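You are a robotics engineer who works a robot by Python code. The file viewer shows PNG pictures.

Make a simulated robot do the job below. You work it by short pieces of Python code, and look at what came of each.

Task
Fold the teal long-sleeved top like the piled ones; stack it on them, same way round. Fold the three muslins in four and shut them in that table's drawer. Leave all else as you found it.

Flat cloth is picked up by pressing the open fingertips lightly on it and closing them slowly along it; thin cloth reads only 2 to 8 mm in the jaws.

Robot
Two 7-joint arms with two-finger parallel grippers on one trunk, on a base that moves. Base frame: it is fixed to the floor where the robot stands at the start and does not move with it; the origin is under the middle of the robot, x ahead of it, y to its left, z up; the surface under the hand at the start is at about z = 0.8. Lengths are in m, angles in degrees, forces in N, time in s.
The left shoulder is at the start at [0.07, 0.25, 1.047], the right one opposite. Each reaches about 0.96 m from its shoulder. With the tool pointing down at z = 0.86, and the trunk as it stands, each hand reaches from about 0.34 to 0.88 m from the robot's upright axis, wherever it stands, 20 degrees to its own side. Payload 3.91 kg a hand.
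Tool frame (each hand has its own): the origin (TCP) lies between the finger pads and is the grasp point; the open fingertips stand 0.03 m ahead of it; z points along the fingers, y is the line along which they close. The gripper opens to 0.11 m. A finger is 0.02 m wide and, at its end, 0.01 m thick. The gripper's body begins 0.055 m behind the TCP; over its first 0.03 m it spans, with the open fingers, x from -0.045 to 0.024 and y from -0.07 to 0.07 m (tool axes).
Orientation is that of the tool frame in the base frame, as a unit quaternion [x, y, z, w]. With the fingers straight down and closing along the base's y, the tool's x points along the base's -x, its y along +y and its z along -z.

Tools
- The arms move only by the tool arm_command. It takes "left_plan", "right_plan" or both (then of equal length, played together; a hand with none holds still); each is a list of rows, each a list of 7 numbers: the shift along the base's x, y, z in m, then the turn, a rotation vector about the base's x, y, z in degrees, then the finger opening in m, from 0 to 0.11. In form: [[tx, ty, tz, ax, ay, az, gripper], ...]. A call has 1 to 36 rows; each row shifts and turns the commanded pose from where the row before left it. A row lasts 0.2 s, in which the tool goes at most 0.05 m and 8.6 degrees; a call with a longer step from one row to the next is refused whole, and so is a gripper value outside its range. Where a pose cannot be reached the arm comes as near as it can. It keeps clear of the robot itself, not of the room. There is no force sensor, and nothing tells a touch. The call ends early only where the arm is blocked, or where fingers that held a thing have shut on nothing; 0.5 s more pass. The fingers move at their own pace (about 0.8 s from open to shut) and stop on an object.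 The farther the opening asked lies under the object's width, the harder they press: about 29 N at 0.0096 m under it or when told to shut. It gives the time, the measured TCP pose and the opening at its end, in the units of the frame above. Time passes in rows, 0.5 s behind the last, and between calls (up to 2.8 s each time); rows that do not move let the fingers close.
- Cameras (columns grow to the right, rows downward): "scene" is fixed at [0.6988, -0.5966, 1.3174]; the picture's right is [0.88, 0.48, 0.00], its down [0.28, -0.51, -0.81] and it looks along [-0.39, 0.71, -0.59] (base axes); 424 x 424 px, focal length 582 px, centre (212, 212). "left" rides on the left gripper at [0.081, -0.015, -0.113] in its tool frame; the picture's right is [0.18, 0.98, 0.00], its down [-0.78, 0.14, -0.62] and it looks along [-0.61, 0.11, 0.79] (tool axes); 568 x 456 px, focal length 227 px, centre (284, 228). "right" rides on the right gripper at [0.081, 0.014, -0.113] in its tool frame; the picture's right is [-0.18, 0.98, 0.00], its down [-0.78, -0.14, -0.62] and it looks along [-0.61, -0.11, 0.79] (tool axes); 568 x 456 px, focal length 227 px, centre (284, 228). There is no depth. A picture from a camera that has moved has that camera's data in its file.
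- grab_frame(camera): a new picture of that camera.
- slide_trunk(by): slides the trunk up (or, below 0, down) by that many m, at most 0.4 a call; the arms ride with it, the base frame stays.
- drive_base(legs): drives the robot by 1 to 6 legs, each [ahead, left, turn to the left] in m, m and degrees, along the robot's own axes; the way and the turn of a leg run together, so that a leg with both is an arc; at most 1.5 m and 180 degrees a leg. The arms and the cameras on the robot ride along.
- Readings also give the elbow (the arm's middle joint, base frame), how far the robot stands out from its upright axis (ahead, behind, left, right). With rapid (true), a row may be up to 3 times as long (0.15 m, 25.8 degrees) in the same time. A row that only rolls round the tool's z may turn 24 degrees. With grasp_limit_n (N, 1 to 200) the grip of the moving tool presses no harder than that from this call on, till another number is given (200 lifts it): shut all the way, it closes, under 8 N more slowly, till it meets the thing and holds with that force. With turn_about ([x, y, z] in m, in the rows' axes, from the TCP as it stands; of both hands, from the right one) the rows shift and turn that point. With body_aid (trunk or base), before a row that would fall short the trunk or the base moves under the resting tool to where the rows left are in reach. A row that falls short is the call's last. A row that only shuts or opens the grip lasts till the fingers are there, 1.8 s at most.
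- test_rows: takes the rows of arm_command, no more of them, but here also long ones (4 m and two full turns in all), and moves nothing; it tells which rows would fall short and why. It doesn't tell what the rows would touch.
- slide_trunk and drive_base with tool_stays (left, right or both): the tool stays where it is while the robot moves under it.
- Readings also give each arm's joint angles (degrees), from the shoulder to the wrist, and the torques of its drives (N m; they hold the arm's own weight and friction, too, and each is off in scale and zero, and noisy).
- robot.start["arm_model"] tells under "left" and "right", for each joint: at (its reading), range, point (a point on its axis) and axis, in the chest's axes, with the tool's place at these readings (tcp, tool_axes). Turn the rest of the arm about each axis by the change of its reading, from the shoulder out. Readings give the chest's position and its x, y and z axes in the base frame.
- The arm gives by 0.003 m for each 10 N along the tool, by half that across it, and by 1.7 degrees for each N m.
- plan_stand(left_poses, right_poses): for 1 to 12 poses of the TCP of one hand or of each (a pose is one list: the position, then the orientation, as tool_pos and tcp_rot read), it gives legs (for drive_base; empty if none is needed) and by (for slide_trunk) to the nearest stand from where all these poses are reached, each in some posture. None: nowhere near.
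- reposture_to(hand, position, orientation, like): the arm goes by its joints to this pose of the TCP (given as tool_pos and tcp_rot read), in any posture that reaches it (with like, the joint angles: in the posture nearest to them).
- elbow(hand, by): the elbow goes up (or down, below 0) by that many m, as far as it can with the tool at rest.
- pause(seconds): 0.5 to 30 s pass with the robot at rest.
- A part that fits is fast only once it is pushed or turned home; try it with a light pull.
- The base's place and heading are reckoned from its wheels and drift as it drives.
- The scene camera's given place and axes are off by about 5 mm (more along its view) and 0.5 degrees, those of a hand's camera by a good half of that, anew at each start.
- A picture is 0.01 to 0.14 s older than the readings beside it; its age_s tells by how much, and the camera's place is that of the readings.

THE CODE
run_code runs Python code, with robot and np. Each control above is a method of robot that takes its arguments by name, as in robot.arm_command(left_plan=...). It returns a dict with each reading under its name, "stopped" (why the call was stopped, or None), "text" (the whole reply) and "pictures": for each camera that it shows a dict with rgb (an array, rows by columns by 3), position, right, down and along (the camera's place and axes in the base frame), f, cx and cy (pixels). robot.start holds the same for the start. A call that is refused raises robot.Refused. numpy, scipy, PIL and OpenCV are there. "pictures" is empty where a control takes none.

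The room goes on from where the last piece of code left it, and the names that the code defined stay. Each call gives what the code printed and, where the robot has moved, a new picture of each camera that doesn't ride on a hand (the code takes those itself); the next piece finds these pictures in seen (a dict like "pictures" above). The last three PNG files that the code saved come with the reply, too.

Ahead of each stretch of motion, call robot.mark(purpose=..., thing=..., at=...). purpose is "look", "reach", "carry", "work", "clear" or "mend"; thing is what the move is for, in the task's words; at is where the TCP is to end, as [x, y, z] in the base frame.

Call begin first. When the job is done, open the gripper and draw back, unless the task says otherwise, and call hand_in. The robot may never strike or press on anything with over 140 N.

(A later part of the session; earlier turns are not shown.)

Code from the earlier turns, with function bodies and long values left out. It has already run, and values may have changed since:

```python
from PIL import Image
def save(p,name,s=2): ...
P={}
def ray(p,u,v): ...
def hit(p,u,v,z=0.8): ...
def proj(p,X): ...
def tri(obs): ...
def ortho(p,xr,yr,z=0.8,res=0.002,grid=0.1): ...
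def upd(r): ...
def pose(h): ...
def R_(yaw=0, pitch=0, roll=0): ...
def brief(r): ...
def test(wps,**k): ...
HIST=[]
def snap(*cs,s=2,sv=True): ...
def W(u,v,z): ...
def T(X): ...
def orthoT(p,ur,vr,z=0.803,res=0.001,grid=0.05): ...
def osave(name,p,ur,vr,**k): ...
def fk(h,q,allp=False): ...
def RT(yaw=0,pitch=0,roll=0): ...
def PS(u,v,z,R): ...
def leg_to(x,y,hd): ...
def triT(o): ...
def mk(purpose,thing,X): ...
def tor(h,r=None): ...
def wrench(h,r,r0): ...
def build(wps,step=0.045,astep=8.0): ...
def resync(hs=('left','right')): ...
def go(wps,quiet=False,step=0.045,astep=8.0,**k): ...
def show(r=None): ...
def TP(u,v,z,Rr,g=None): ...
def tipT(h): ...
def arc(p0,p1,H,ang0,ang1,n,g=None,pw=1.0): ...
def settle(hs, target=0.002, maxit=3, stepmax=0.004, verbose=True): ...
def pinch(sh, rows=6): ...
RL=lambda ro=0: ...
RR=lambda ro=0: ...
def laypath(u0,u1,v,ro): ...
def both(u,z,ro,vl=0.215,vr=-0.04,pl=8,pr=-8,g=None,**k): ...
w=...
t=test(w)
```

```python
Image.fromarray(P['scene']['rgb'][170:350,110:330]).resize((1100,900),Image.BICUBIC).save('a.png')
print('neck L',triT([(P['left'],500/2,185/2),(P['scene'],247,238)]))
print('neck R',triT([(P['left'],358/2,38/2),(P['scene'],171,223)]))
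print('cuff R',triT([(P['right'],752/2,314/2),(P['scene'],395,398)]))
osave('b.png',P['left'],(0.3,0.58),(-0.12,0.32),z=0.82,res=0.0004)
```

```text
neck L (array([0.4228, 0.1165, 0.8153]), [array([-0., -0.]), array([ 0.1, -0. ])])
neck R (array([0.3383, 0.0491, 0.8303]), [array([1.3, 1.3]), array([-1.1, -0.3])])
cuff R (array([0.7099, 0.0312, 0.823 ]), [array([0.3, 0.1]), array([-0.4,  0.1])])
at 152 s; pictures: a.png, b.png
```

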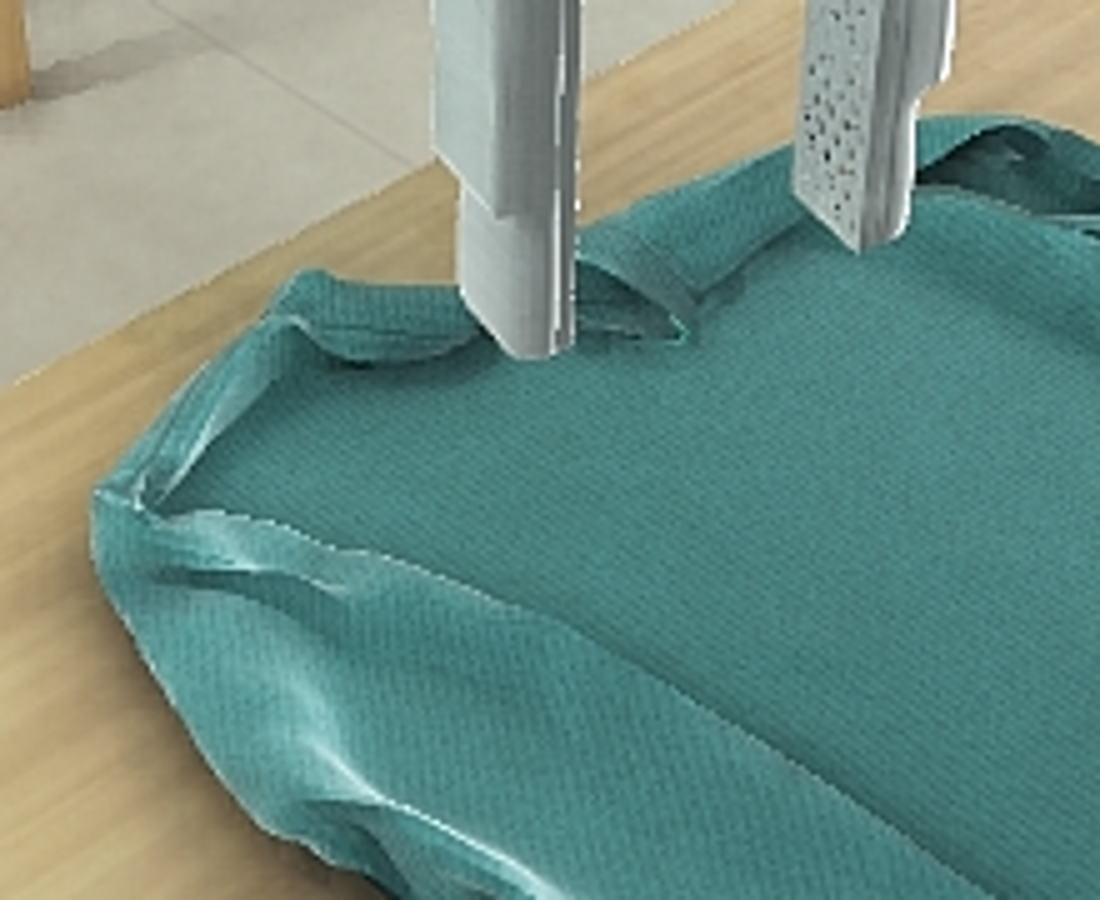

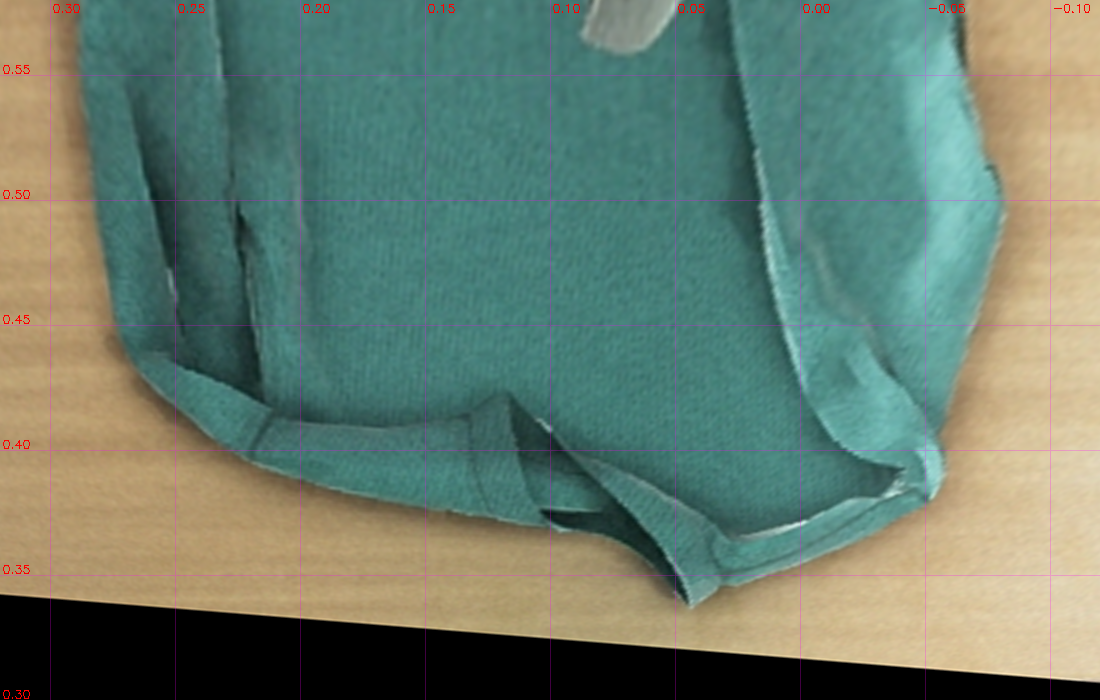

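```python
Rn=RT(-90,0,-22)
w=[{'left':TP(0.425,0.122,0.86,Rn,0.034),'right':TP(0.685,-0.05,0.92,RT(0),0.04)},
   {'left':TP(0.417,0.122,0.8175,Rn,0.034),'step':0.015}]
t=test(w)
if 'every row' in t['text']:
    mk('mend','teal top (neck corner)',w[-1]['left'][0])
    r=go(w)
    r=pinch({'left':(-0.010,0,0.002)},rows=5)
    r=go([{'left':TP(0.39,0.124,0.838,RT(-90,0,-14)),'step':0.012}])
    snap('left','right');snap('scene',s=3)
```

```text
13 rows: every row is in reach
t 155.1 stopped None base [0.0302, 0.0575, -17.7] chest z 1.0457
left tip [0.4169 0.1221 0.8193] err [0.3 0.2 1.7] 0.9 gap 0.0338 q [95.9, 27.5, -100.0, 112.6, 114.6, -83.9, -8.3] el [0.44 0.48 1.08]
right tip [ 0.6849 -0.0492  0.9192] err [-0.2  0.8 -0.8] 0.3 gap 0.0409 q [100.2, 25.4, -91.7, 79.0, -81.9, 94.2, -126.1] el [ 0.45 -0.34  1.11]
t 156.6 stopped None base [0.0302, 0.0575, -17.7] chest z 1.0454
left tip [0.4071 0.1219 0.8215] err [0.3 0.  1.9] 0.6 gap 0.0 q [96.7, 27.6, -100.5, 114.3, 114.9, -83.0, -7.7] el [0.44 0.49 1.08]
right tip [ 0.6848 -0.0494  0.9193] err [-0.3  0.7 -0.7] 0.3 gap 0.0409 q [100.2, 25.4, -91.7, 79.0, -81.9, 94.3, -126.1] el [ 0.45 -0.34  1.11]
t 157.6 stopped None base [0.0302, 0.0575, -17.7] chest z 1.0454
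left tip [0.3904 0.1236 0.8394] err [ 0.6 -0.4  1.4] 0.4 gap 0.0 q [100.6, 28.4, -99.6, 121.9, 109.9, -80.9, -0.2] el [0.43 0.49 1.11]
right tip [ 0.6848 -0.0495  0.919 ] err [-0.3  0.6 -1. ] 0.3 gap 0.0409 q [100.2, 25.4, -91.7, 78.9, -81.9, 94.2, -126.1] el [ 0.45 -0.34  1.11]
hist 88 .. 89
hist 90 .. 90
at 158 s; pictures: scene, left.png, right.png, scene.png
```

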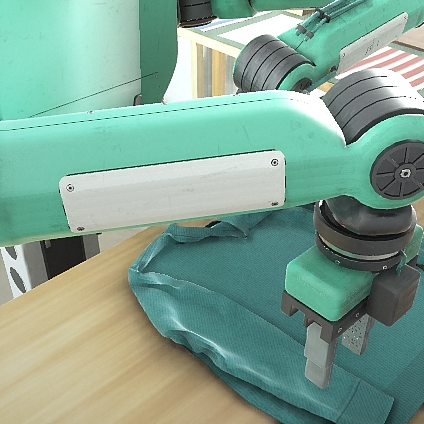

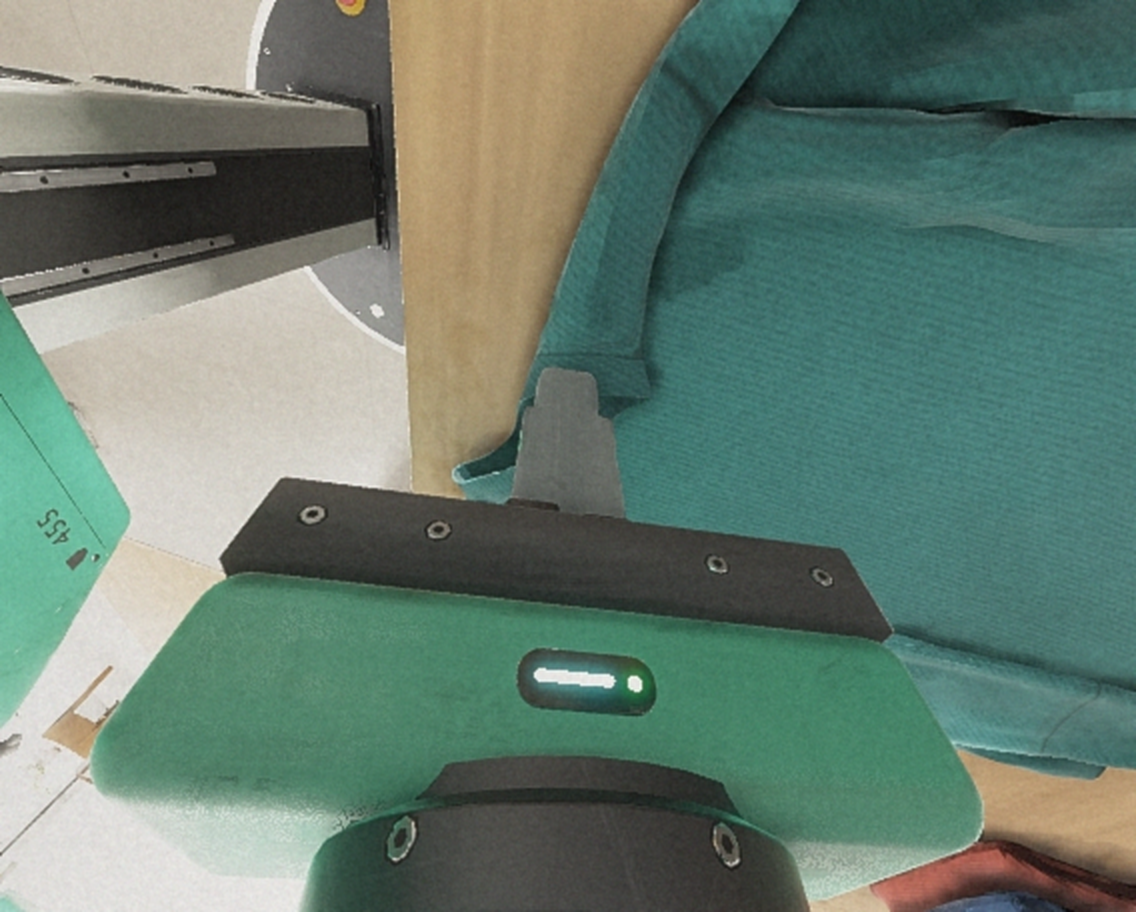

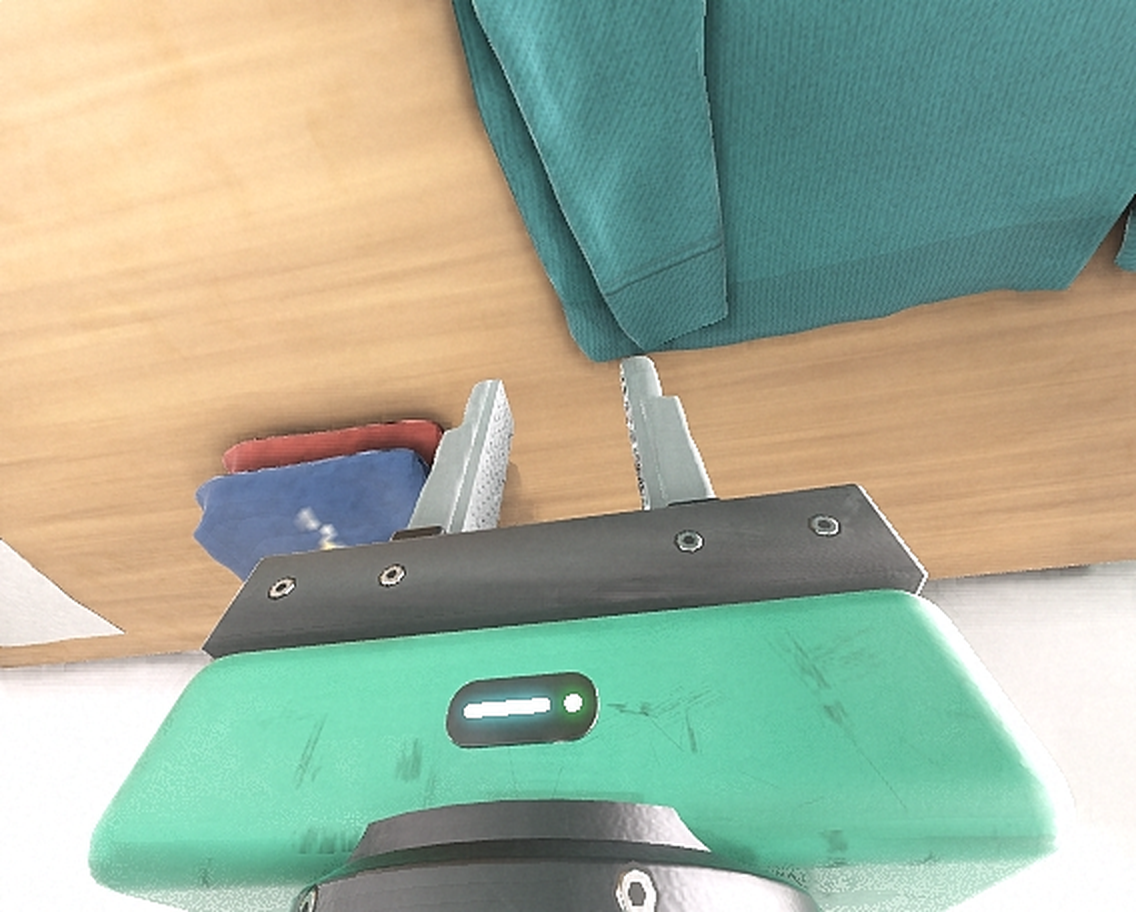

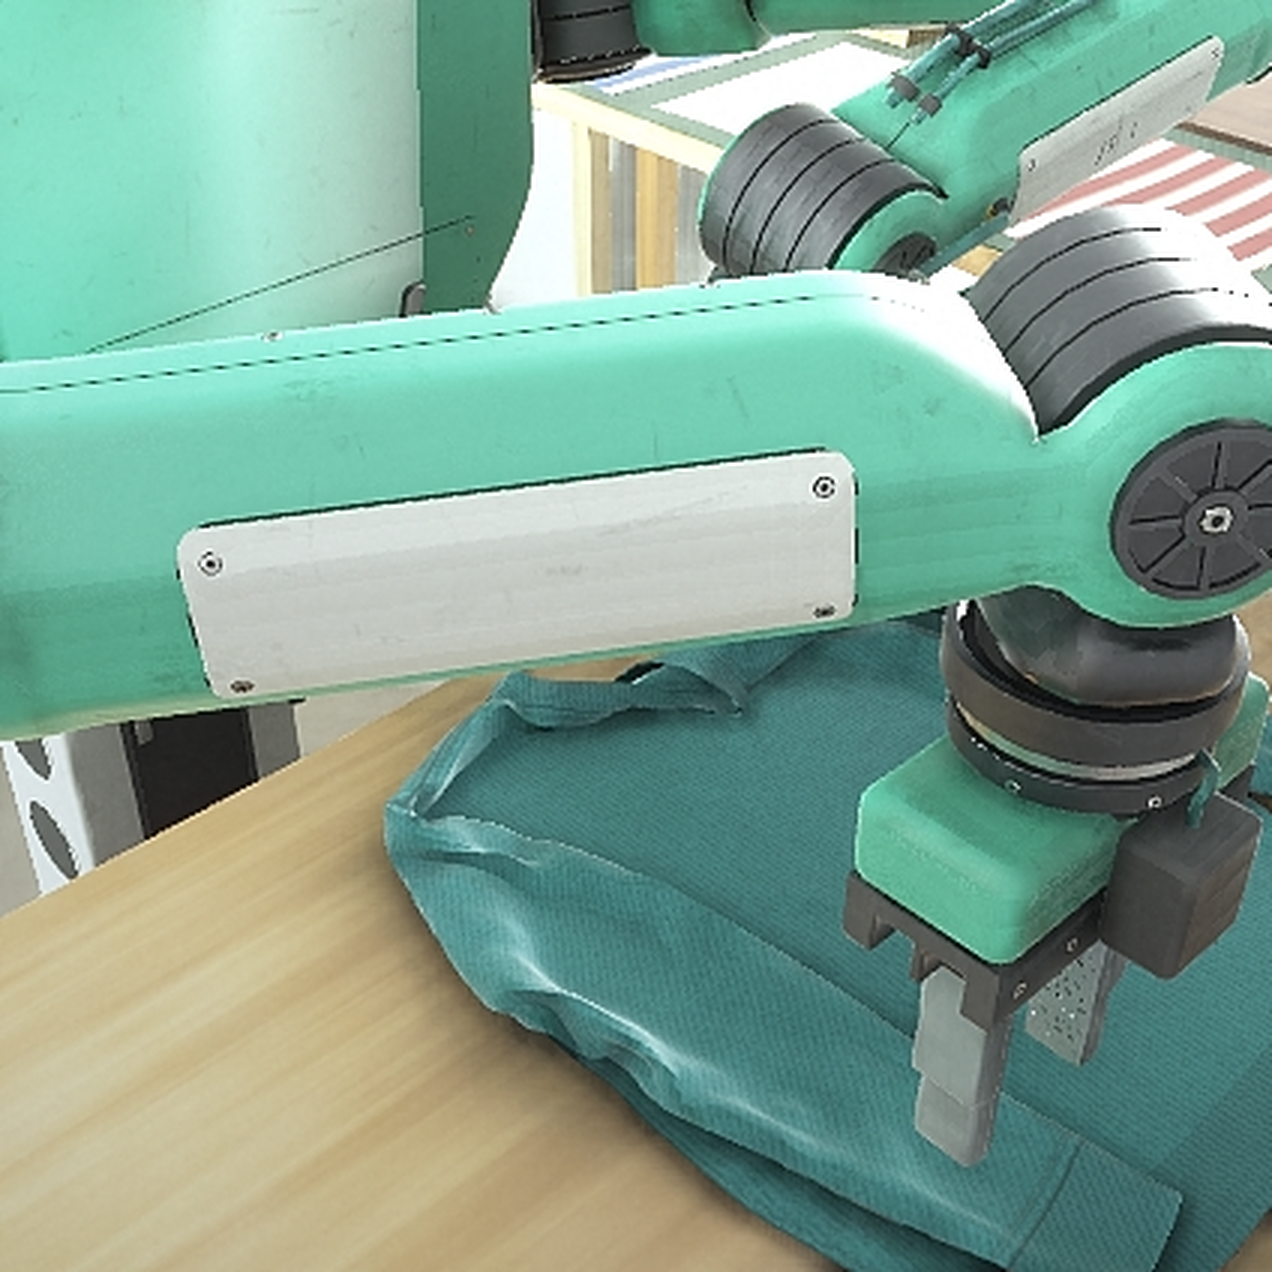

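```python
Lq=HIST[85][1]; Ln=P['left']
print('collar seam end',triT([(Ln,640/2,357/2),(Lq,519/2,170/2)]))
print('collar seam at fold',triT([(Ln,537/2,357/2),(Lq,496/2,103/2)]))
print('shoulder seam end',triT([(Ln,722/2,112/2),(Lq,631/2,160/2)]))
print('shoulder seam fold',triT([(Ln,665/2,66/2),(Lq,645/2,128/2)]))
print('neck pt',np.round(T(hit(Ln,650/2,397/2,0.815)),4))
osave('b.png',Ln,(0.3,0.5),(0.0,0.3),z=0.82,res=0.0003)
```

```text
collar seam end (array([0.413 , 0.1329, 0.8143]), [array([1.5, 1.8]), array([ 0.5, -1.3])])
collar seam at fold (array([0.3737, 0.1243, 0.821 ]), [array([0.9, 1.4]), array([ 0.5, -0.9])])
shoulder seam end (array([0.4133, 0.2114, 0.8229]), [array([ 0.1, -1.6]), array([-0.5,  0.3])])
shoulder seam fold (array([0.3955, 0.2191, 0.8245]), [array([ 0.6, -4.9]), array([-1.4,  0.4])])
neck pt [0.42  0.119 0.815]
at 158 s; pictures: b.png
```

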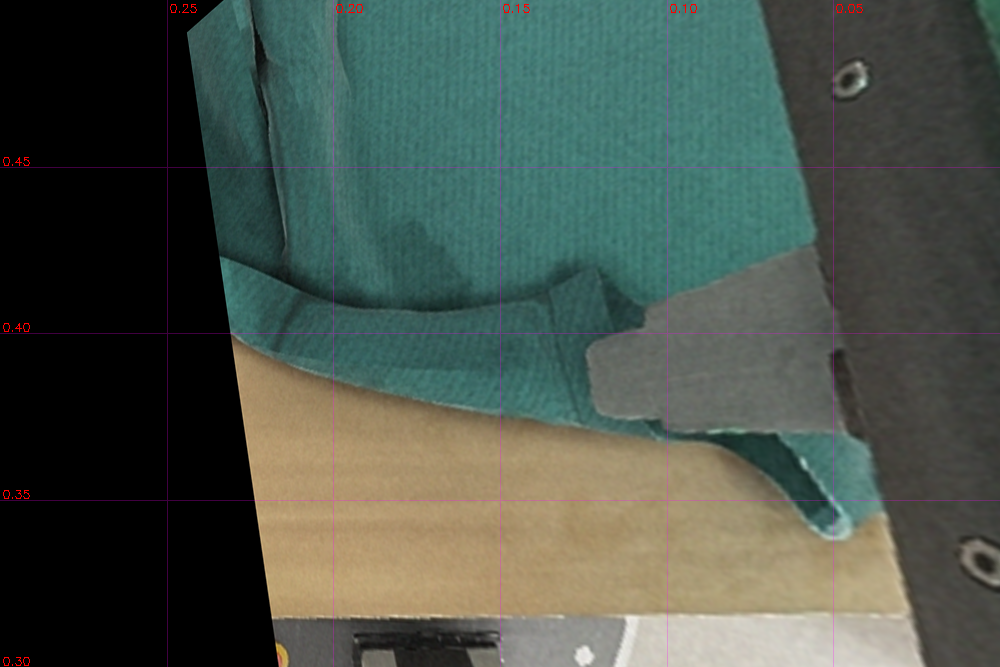

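```python
resync()
Rn=RT(-90,0,-18)
w=[{'left':TP(0.405,0.15,0.835,Rn,0.036),'n':3},{'left':TP(0.405,0.15,0.8145,Rn,0.036),'n':2},
   {'left':TP(0.397,0.15,0.8135,Rn,0.026),'n':2},{'left':TP(0.390,0.15,0.8125,Rn,0.0),'n':5},{'left':(None,None,0.0)}]
r=go(w)
if r['left_finger_gap']>0.0015:
    r=go([{'left':TP(0.38,0.15,0.828,RT(-90,0,-10)),'n':2}])
snap('left');snap('scene',s=3)
```

```text
t 160.4 stopped None base [0.0302, 0.0575, -17.7] chest z 1.0469
left tip [0.3902 0.1503 0.8132] err [0.2 0.3 0.7] 0.1 gap 0.0 q [97.5, 32.2, -101.9, 121.7, 109.4, -80.9, -4.5] el [0.42 0.51 1.09]
right tip [ 0.6848 -0.0493  0.9191] err [0.  0.2 0.1] 0.0 gap 0.0409 q [100.1, 25.5, -91.7, 79.0, -82.0, 94.1, -126.1] el [ 0.45 -0.34  1.11]
hist 91 .. 91
hist 92 .. 92
at 161 s; pictures: scene, left.png, scene.png
```

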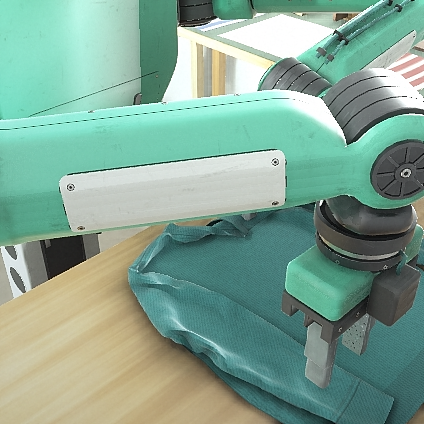

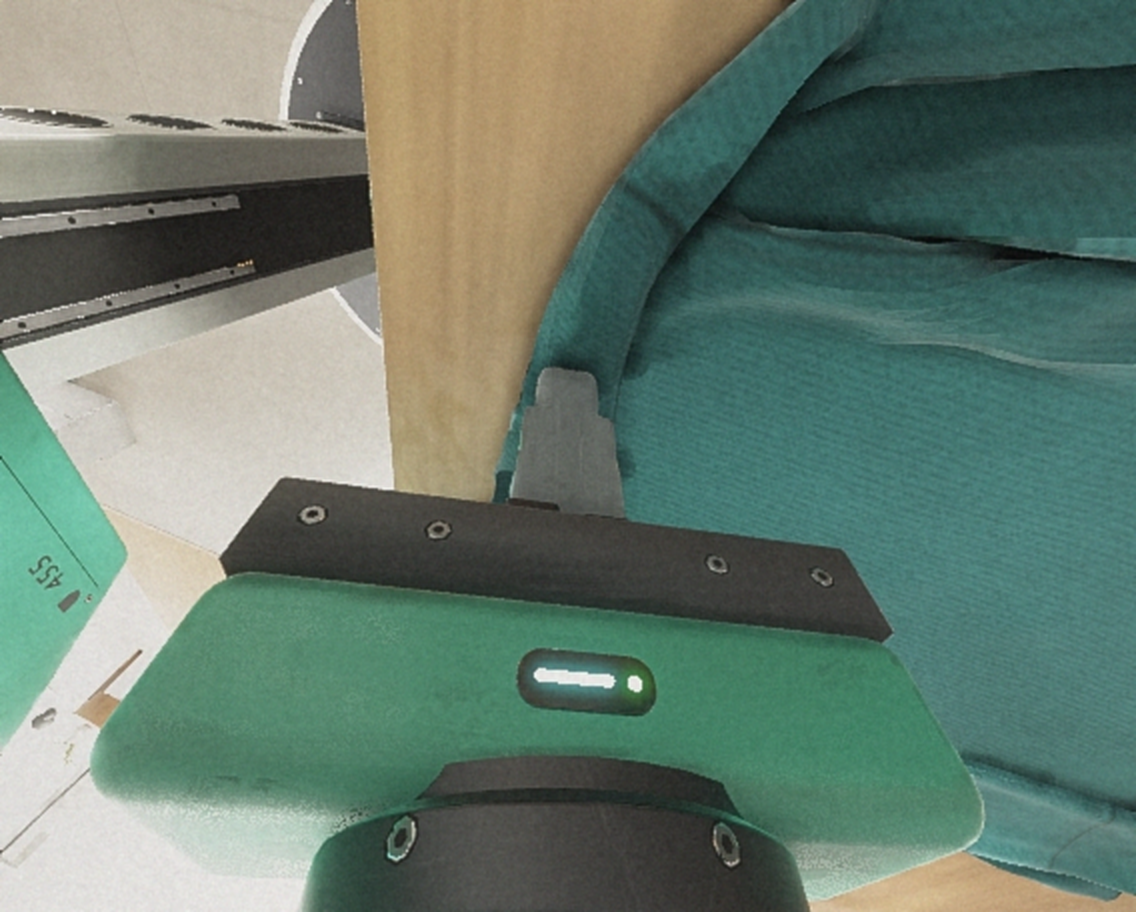

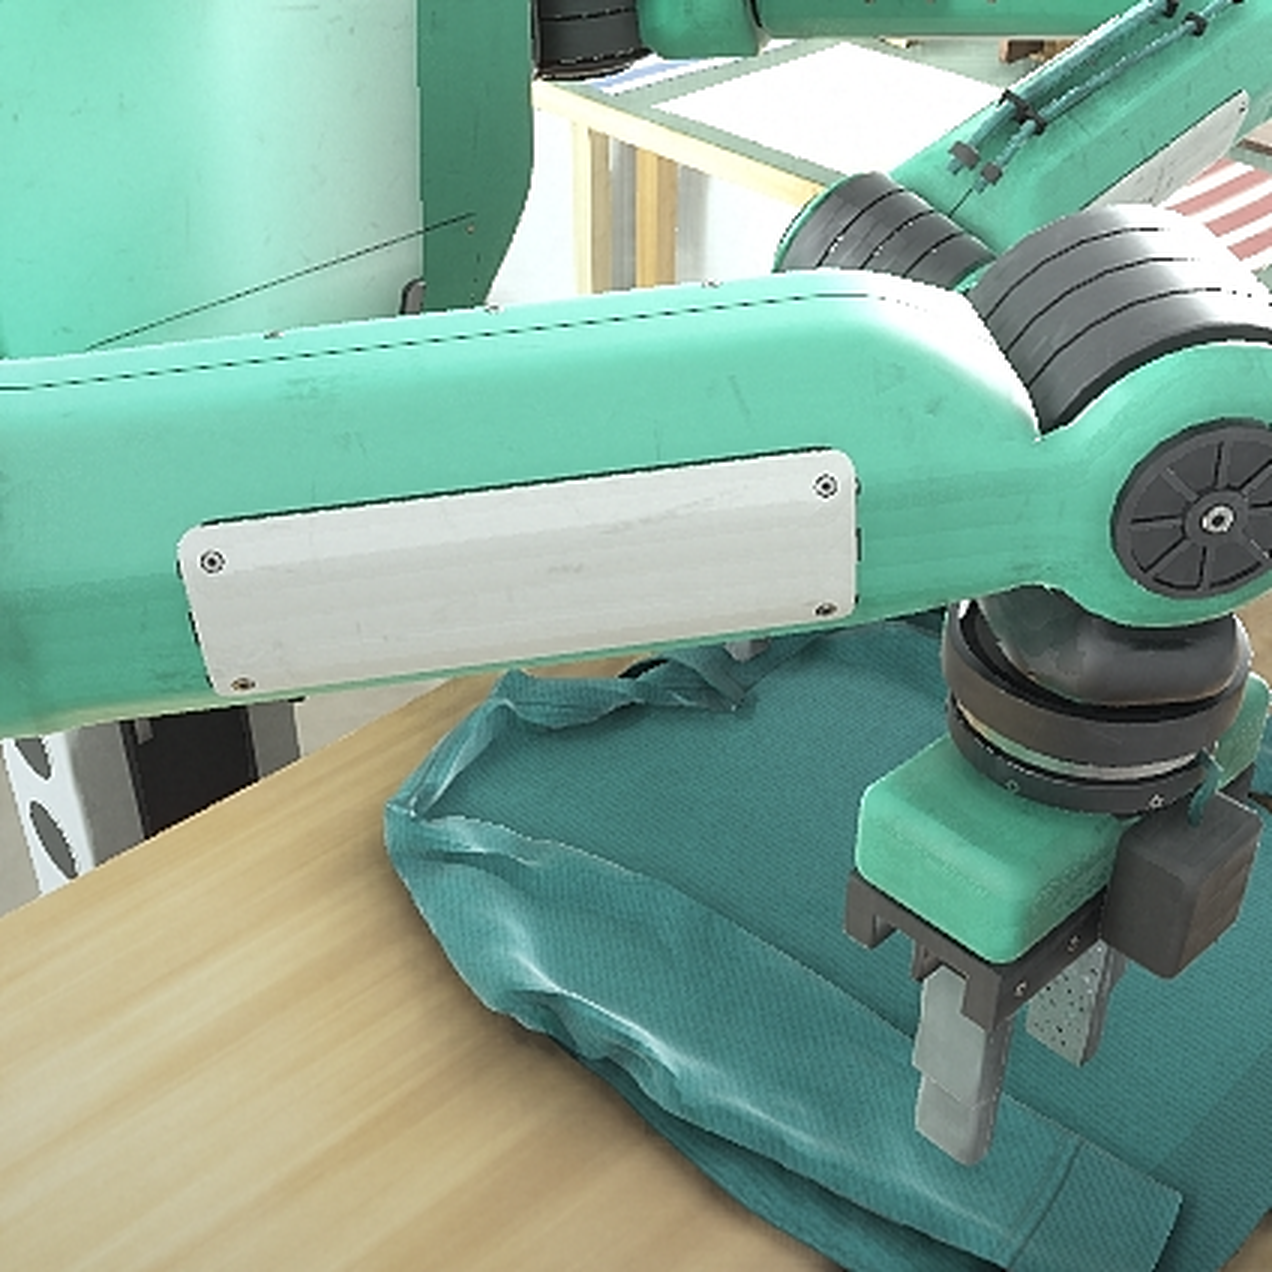

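```python
w=[{'left':TP(0.401,0.14,0.818,RT(-90,0,-10)),'n':2},{'left':TP(0.401,0.138,0.808,RT(-90,0,-5)),'n':2},
   {'left':TP(0.335,0.138,0.807,RT(-90,0,0)),'step':0.01},{'left':TP(0.33,0.135,0.86,RT(-80,0,0),0.01),'step':0.03}]
test(w)
r=go(w)
snap('left');snap('scene',s=3)
```

```text
13 rows: every row is in reach
t 163.7 stopped None base [0.0302, 0.0575, -17.7] chest z 1.0452
left tip [0.3306 0.135  0.861 ] err [0.6 0.1 1. ] 0.2 gap 0.0101 q [107.7, 27.6, -98.2, 139.0, 100.3, -78.4, 29.1] el [0.42 0.49 1.15]
right tip [ 0.6851 -0.0493  0.919 ] err [0.3 0.2 0. ] 0.0 gap 0.0409 q [100.2, 25.4, -91.7, 78.9, -81.9, 94.3, -126.1] el [ 0.45 -0.34  1.11]
hist 93 .. 93
hist 94 .. 94
at 164 s; pictures: scene, left.png, scene.png
```

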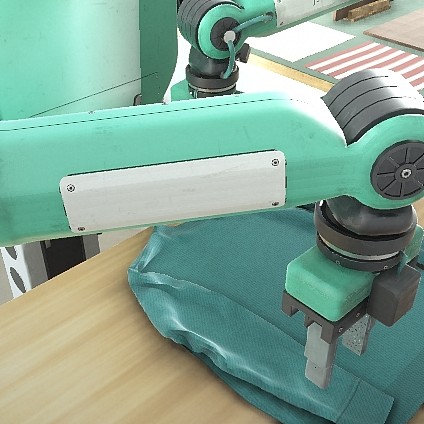

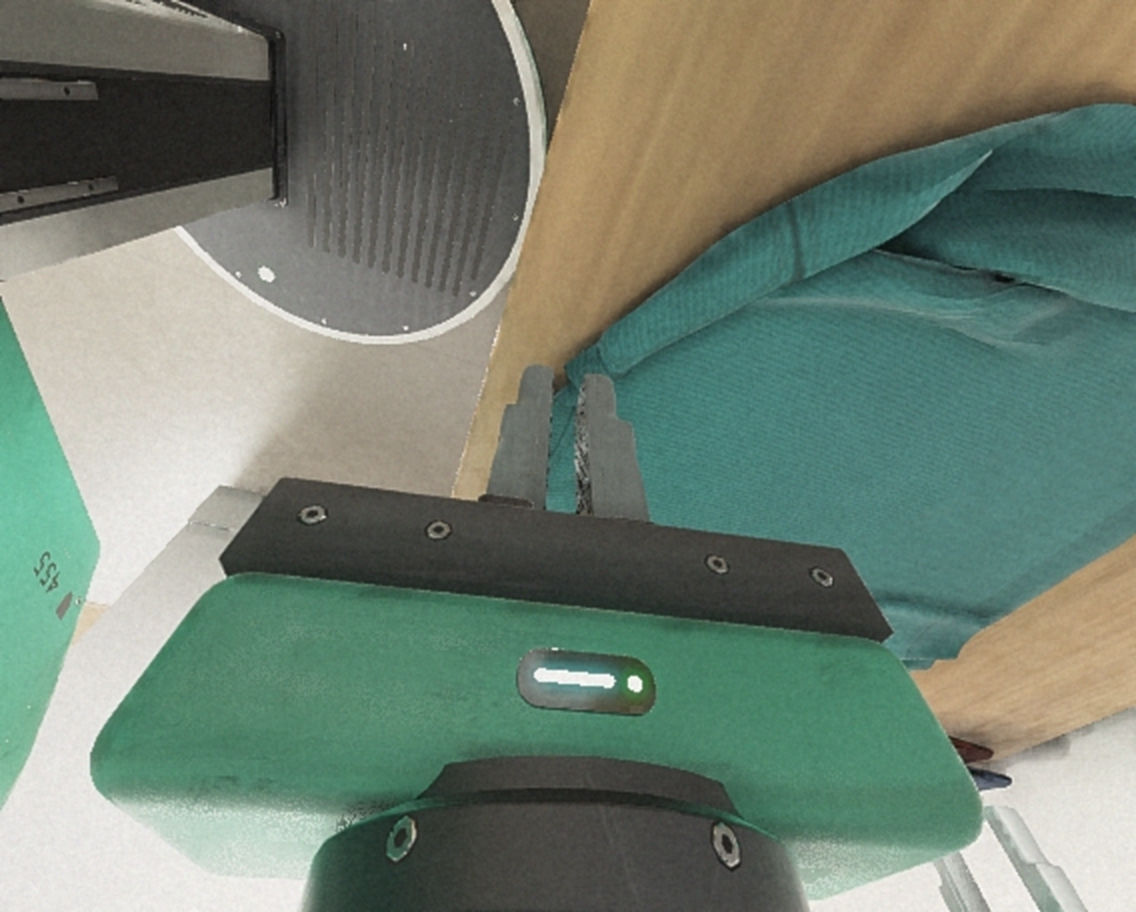

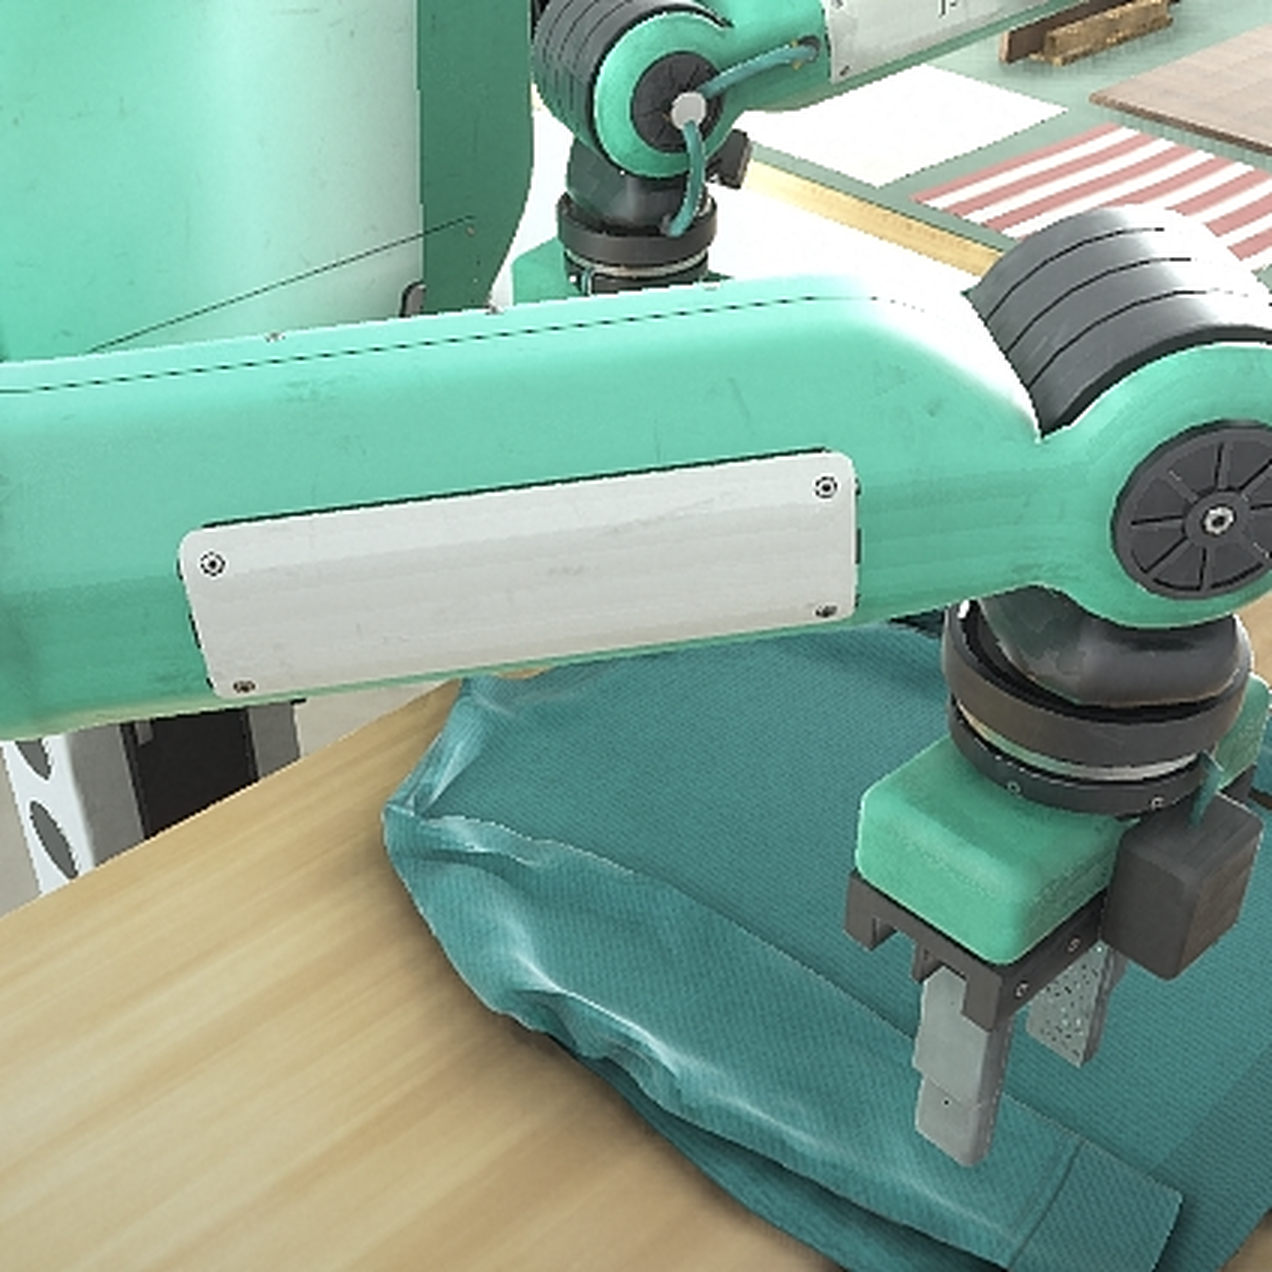

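```python
w=[{'left':TP(0.41,-0.045,0.92,RT(0),0.04)}]
test(w)
mk('reach','right side of the teal top',w[-1]['left'][0])
r=go(w)
snap('left','right')
a=orthoT(P['left'],(0.3,0.56),(-0.15,0.2),z=0.815,res=0.0004); b=orthoT(P['right'],(0.54,0.78),(-0.15,0.2),z=0.812,res=0.0004)
Image.fromarray(np.vstack([b,a])).save('b.png')
```

```text
10 rows: every row is in reach
t 166.2 stopped None base [0.0302, 0.0575, -17.7] chest z 1.0456
left tip [ 0.4106 -0.046   0.9206] err [ 0.6 -1.   0.6] 0.1 gap 0.0401 q [115.9, 2.7, -98.3, 105.9, 113.3, -76.9, 98.4] el [0.44 0.32 1.22]
right tip [ 0.6848 -0.0501  0.919 ] err [ 0.  -0.7  0. ] 0.1 gap 0.0409 q [100.2, 25.4, -91.7, 78.9, -81.9, 94.2, -126.1] el [ 0.45 -0.34  1.11]
hist 95 .. 96
at 166 s; pictures: scene, left.png, right.png, b.png
```

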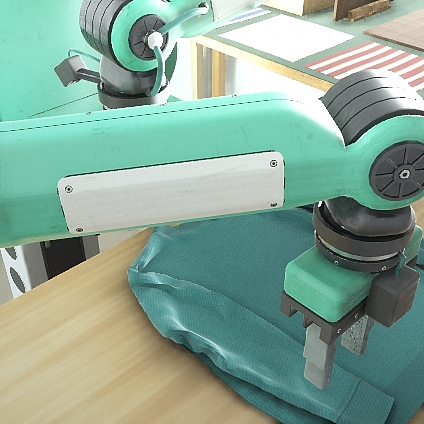

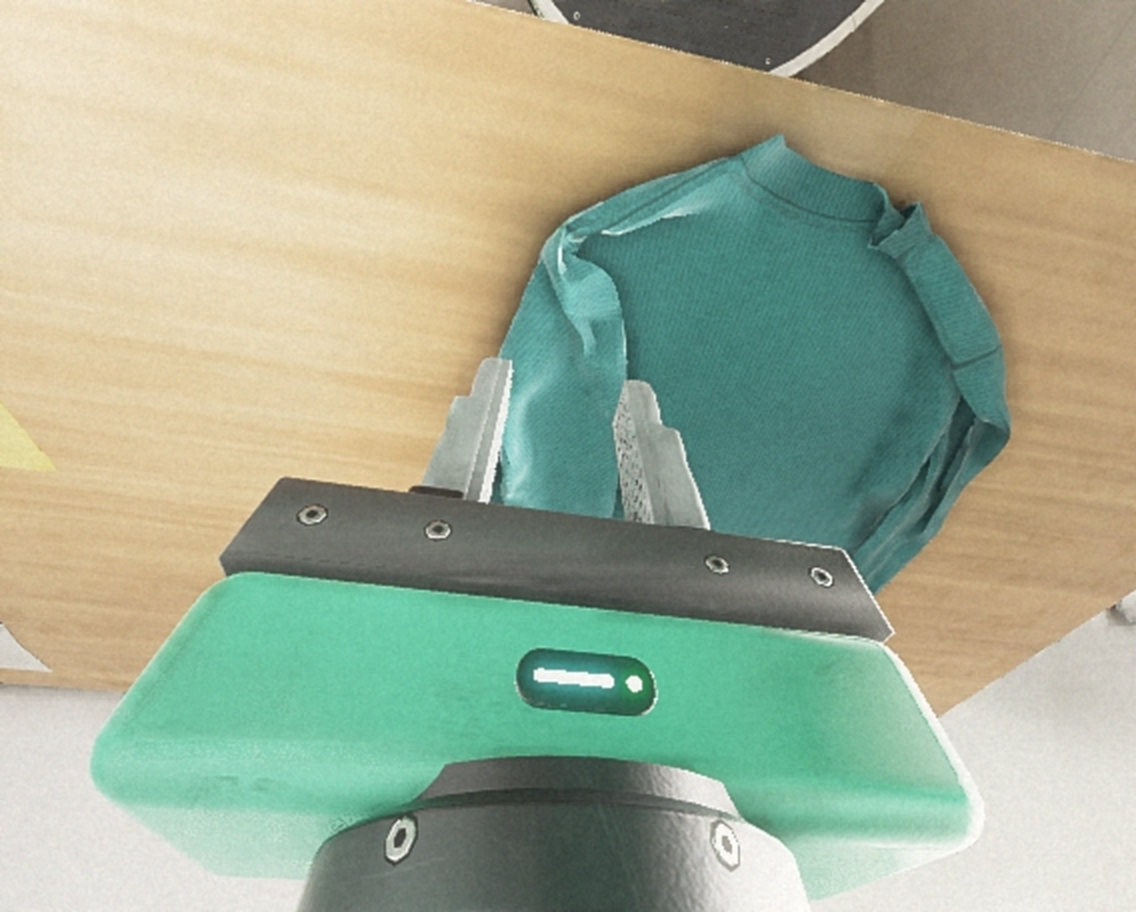

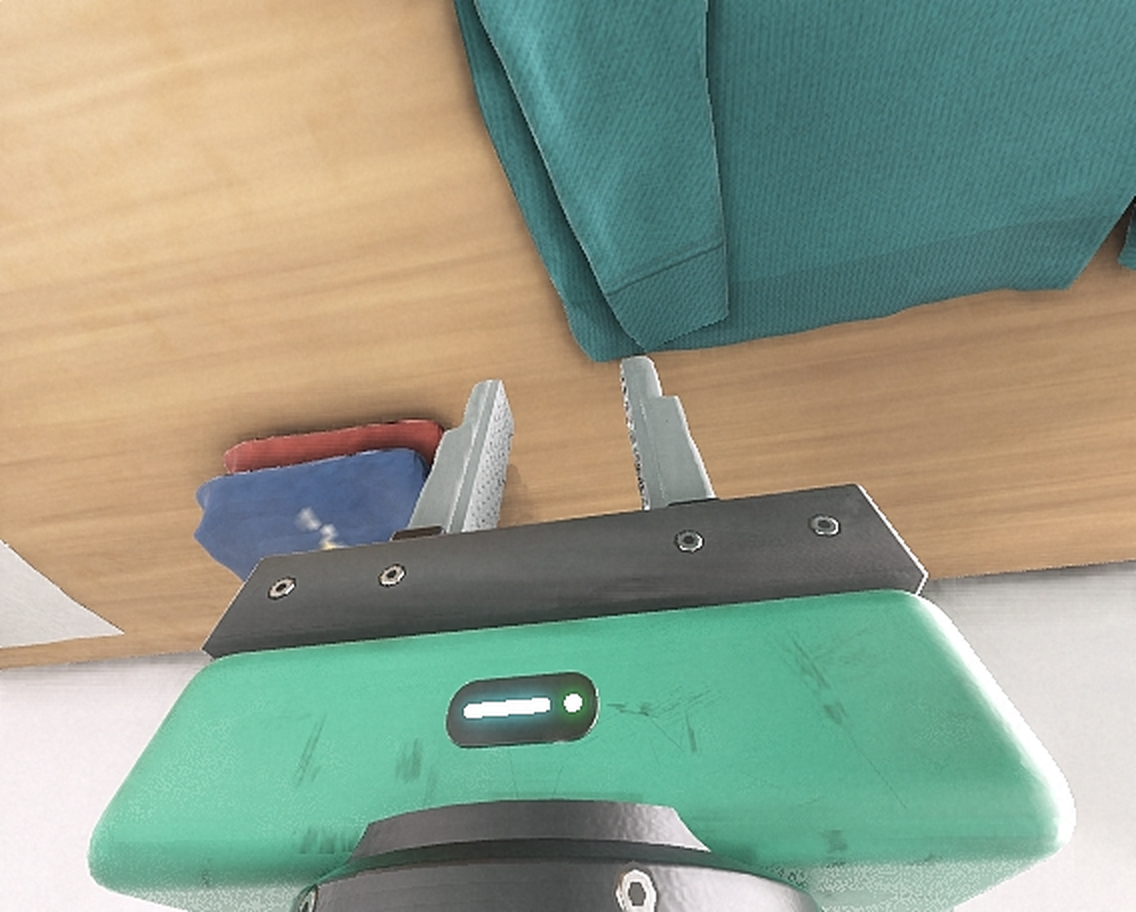

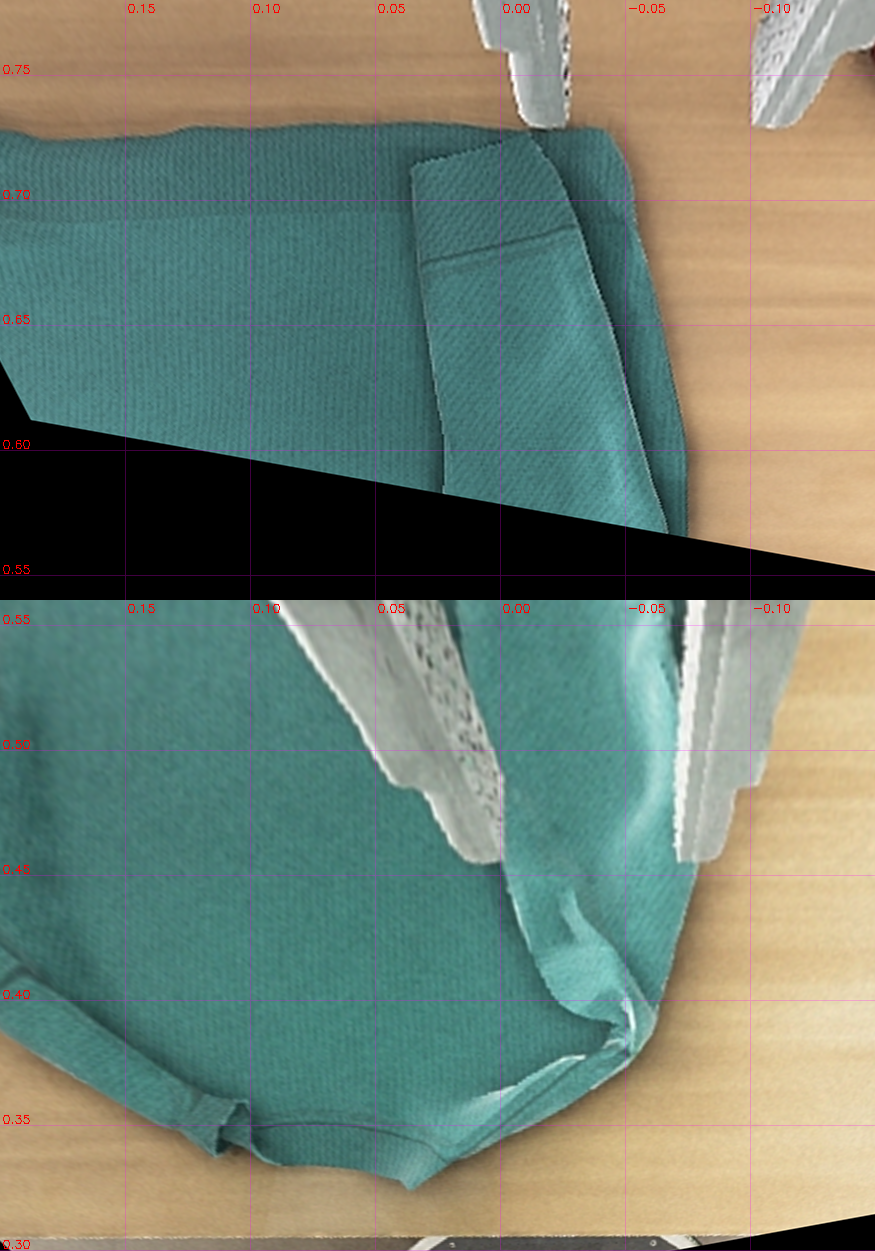

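```python
resync()
w=[{'left':TP(0.42,-0.061,0.835,RT(0,0,4),0.03),'right':TP(0.675,-0.051,0.835,RT(0,0,3),0.027),'step':0.035},
   {'left':TP(0.42,-0.061,0.803,RT(0,0,4),0.03),'right':TP(0.675,-0.051,0.805,RT(0,0,3),0.027),'n':3}]
r=go(w,quiet=True)
settle(['left','right'])
mk('work','right side of the teal top',W(0.42,0.035,0.85))
r=pinch({'left':(0,0.010,0),'right':(0,0.010,0)},rows=6)
if min(r['left_finger_gap'],r['right_finger_gap'])>0.002:
    aL=arc(tipT('left'),[0.414,0.040,0.822],0.038,(0,0,4),(0,0,-40),12)
    aR=arc(tipT('right'),[0.680,0.036,0.822],0.034,(0,0,3),(0,0,-38),12)
    w=[{'left':x,'right':y} for x,y in zip(aL,aR)]
    t=test(w)
    if 'every row' in t['text']: r=go(w)
snap('left','right');snap('scene',s=3)
```

```text
t 167.9 stopped None base [0.0302, 0.0575, -17.7] chest z 1.0466
left tip [ 0.4201 -0.0612  0.8041] err [ 0.  -0.2  1.1] 0.2 gap 0.03 q [107.9, -4.7, -108.6, 101.9, 105.0, -71.3, 100.3] el [0.46 0.27 1.16]
right tip [ 0.6752 -0.0509  0.807 ] err [ 0.3 -0.   2. ] 0.4 gap 0.0266 q [91.7, 28.1, -95.2, 83.0, -86.1, 83.2, -125.2] el [ 0.44 -0.35  1.06]
t 169.4 stopped None base [0.0302, 0.0574, -17.7] chest z 1.0463
left tip [ 0.4199 -0.0522  0.8046] err [-0.1 -1.3  1.6] 0.4 gap 0.0063 q [108.1, -3.6, -108.8, 103.0, 104.9, -71.5, 100.4] el [0.46 0.27 1.16]
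right tip [ 0.6751 -0.0421  0.8076] err [ 0.1 -1.   2.6] 0.2 gap 0.0025 q [91.8, 27.0, -95.3, 82.6, -86.3, 83.4, -124.5] el [ 0.45 -0.35  1.06]
12 rows: every row is in reach
t 173.0 stopped None base [0.0302, 0.0575, -17.7] chest z 1.0457
left tip [0.414  0.0411 0.8217] err [ 0.   1.1 -0.3] 0.3 gap 0.0027 q [96.3, 36.9, -106.5, 130.3, 82.4, -37.1, 94.8] el [0.41 0.54 1.08]
right tip [0.6802 0.0365 0.8221] err [0.4 0.6 0.1] 0.5 gap 0.0025 q [97.7, -5.7, -113.6, 57.1, -89.2, 107.3, -121.6] el [ 0.47 -0.12  1.09]
hist 97 .. 98
hist 99 .. 99
at 173 s; pictures: scene, left.png, right.png, scene.png
```

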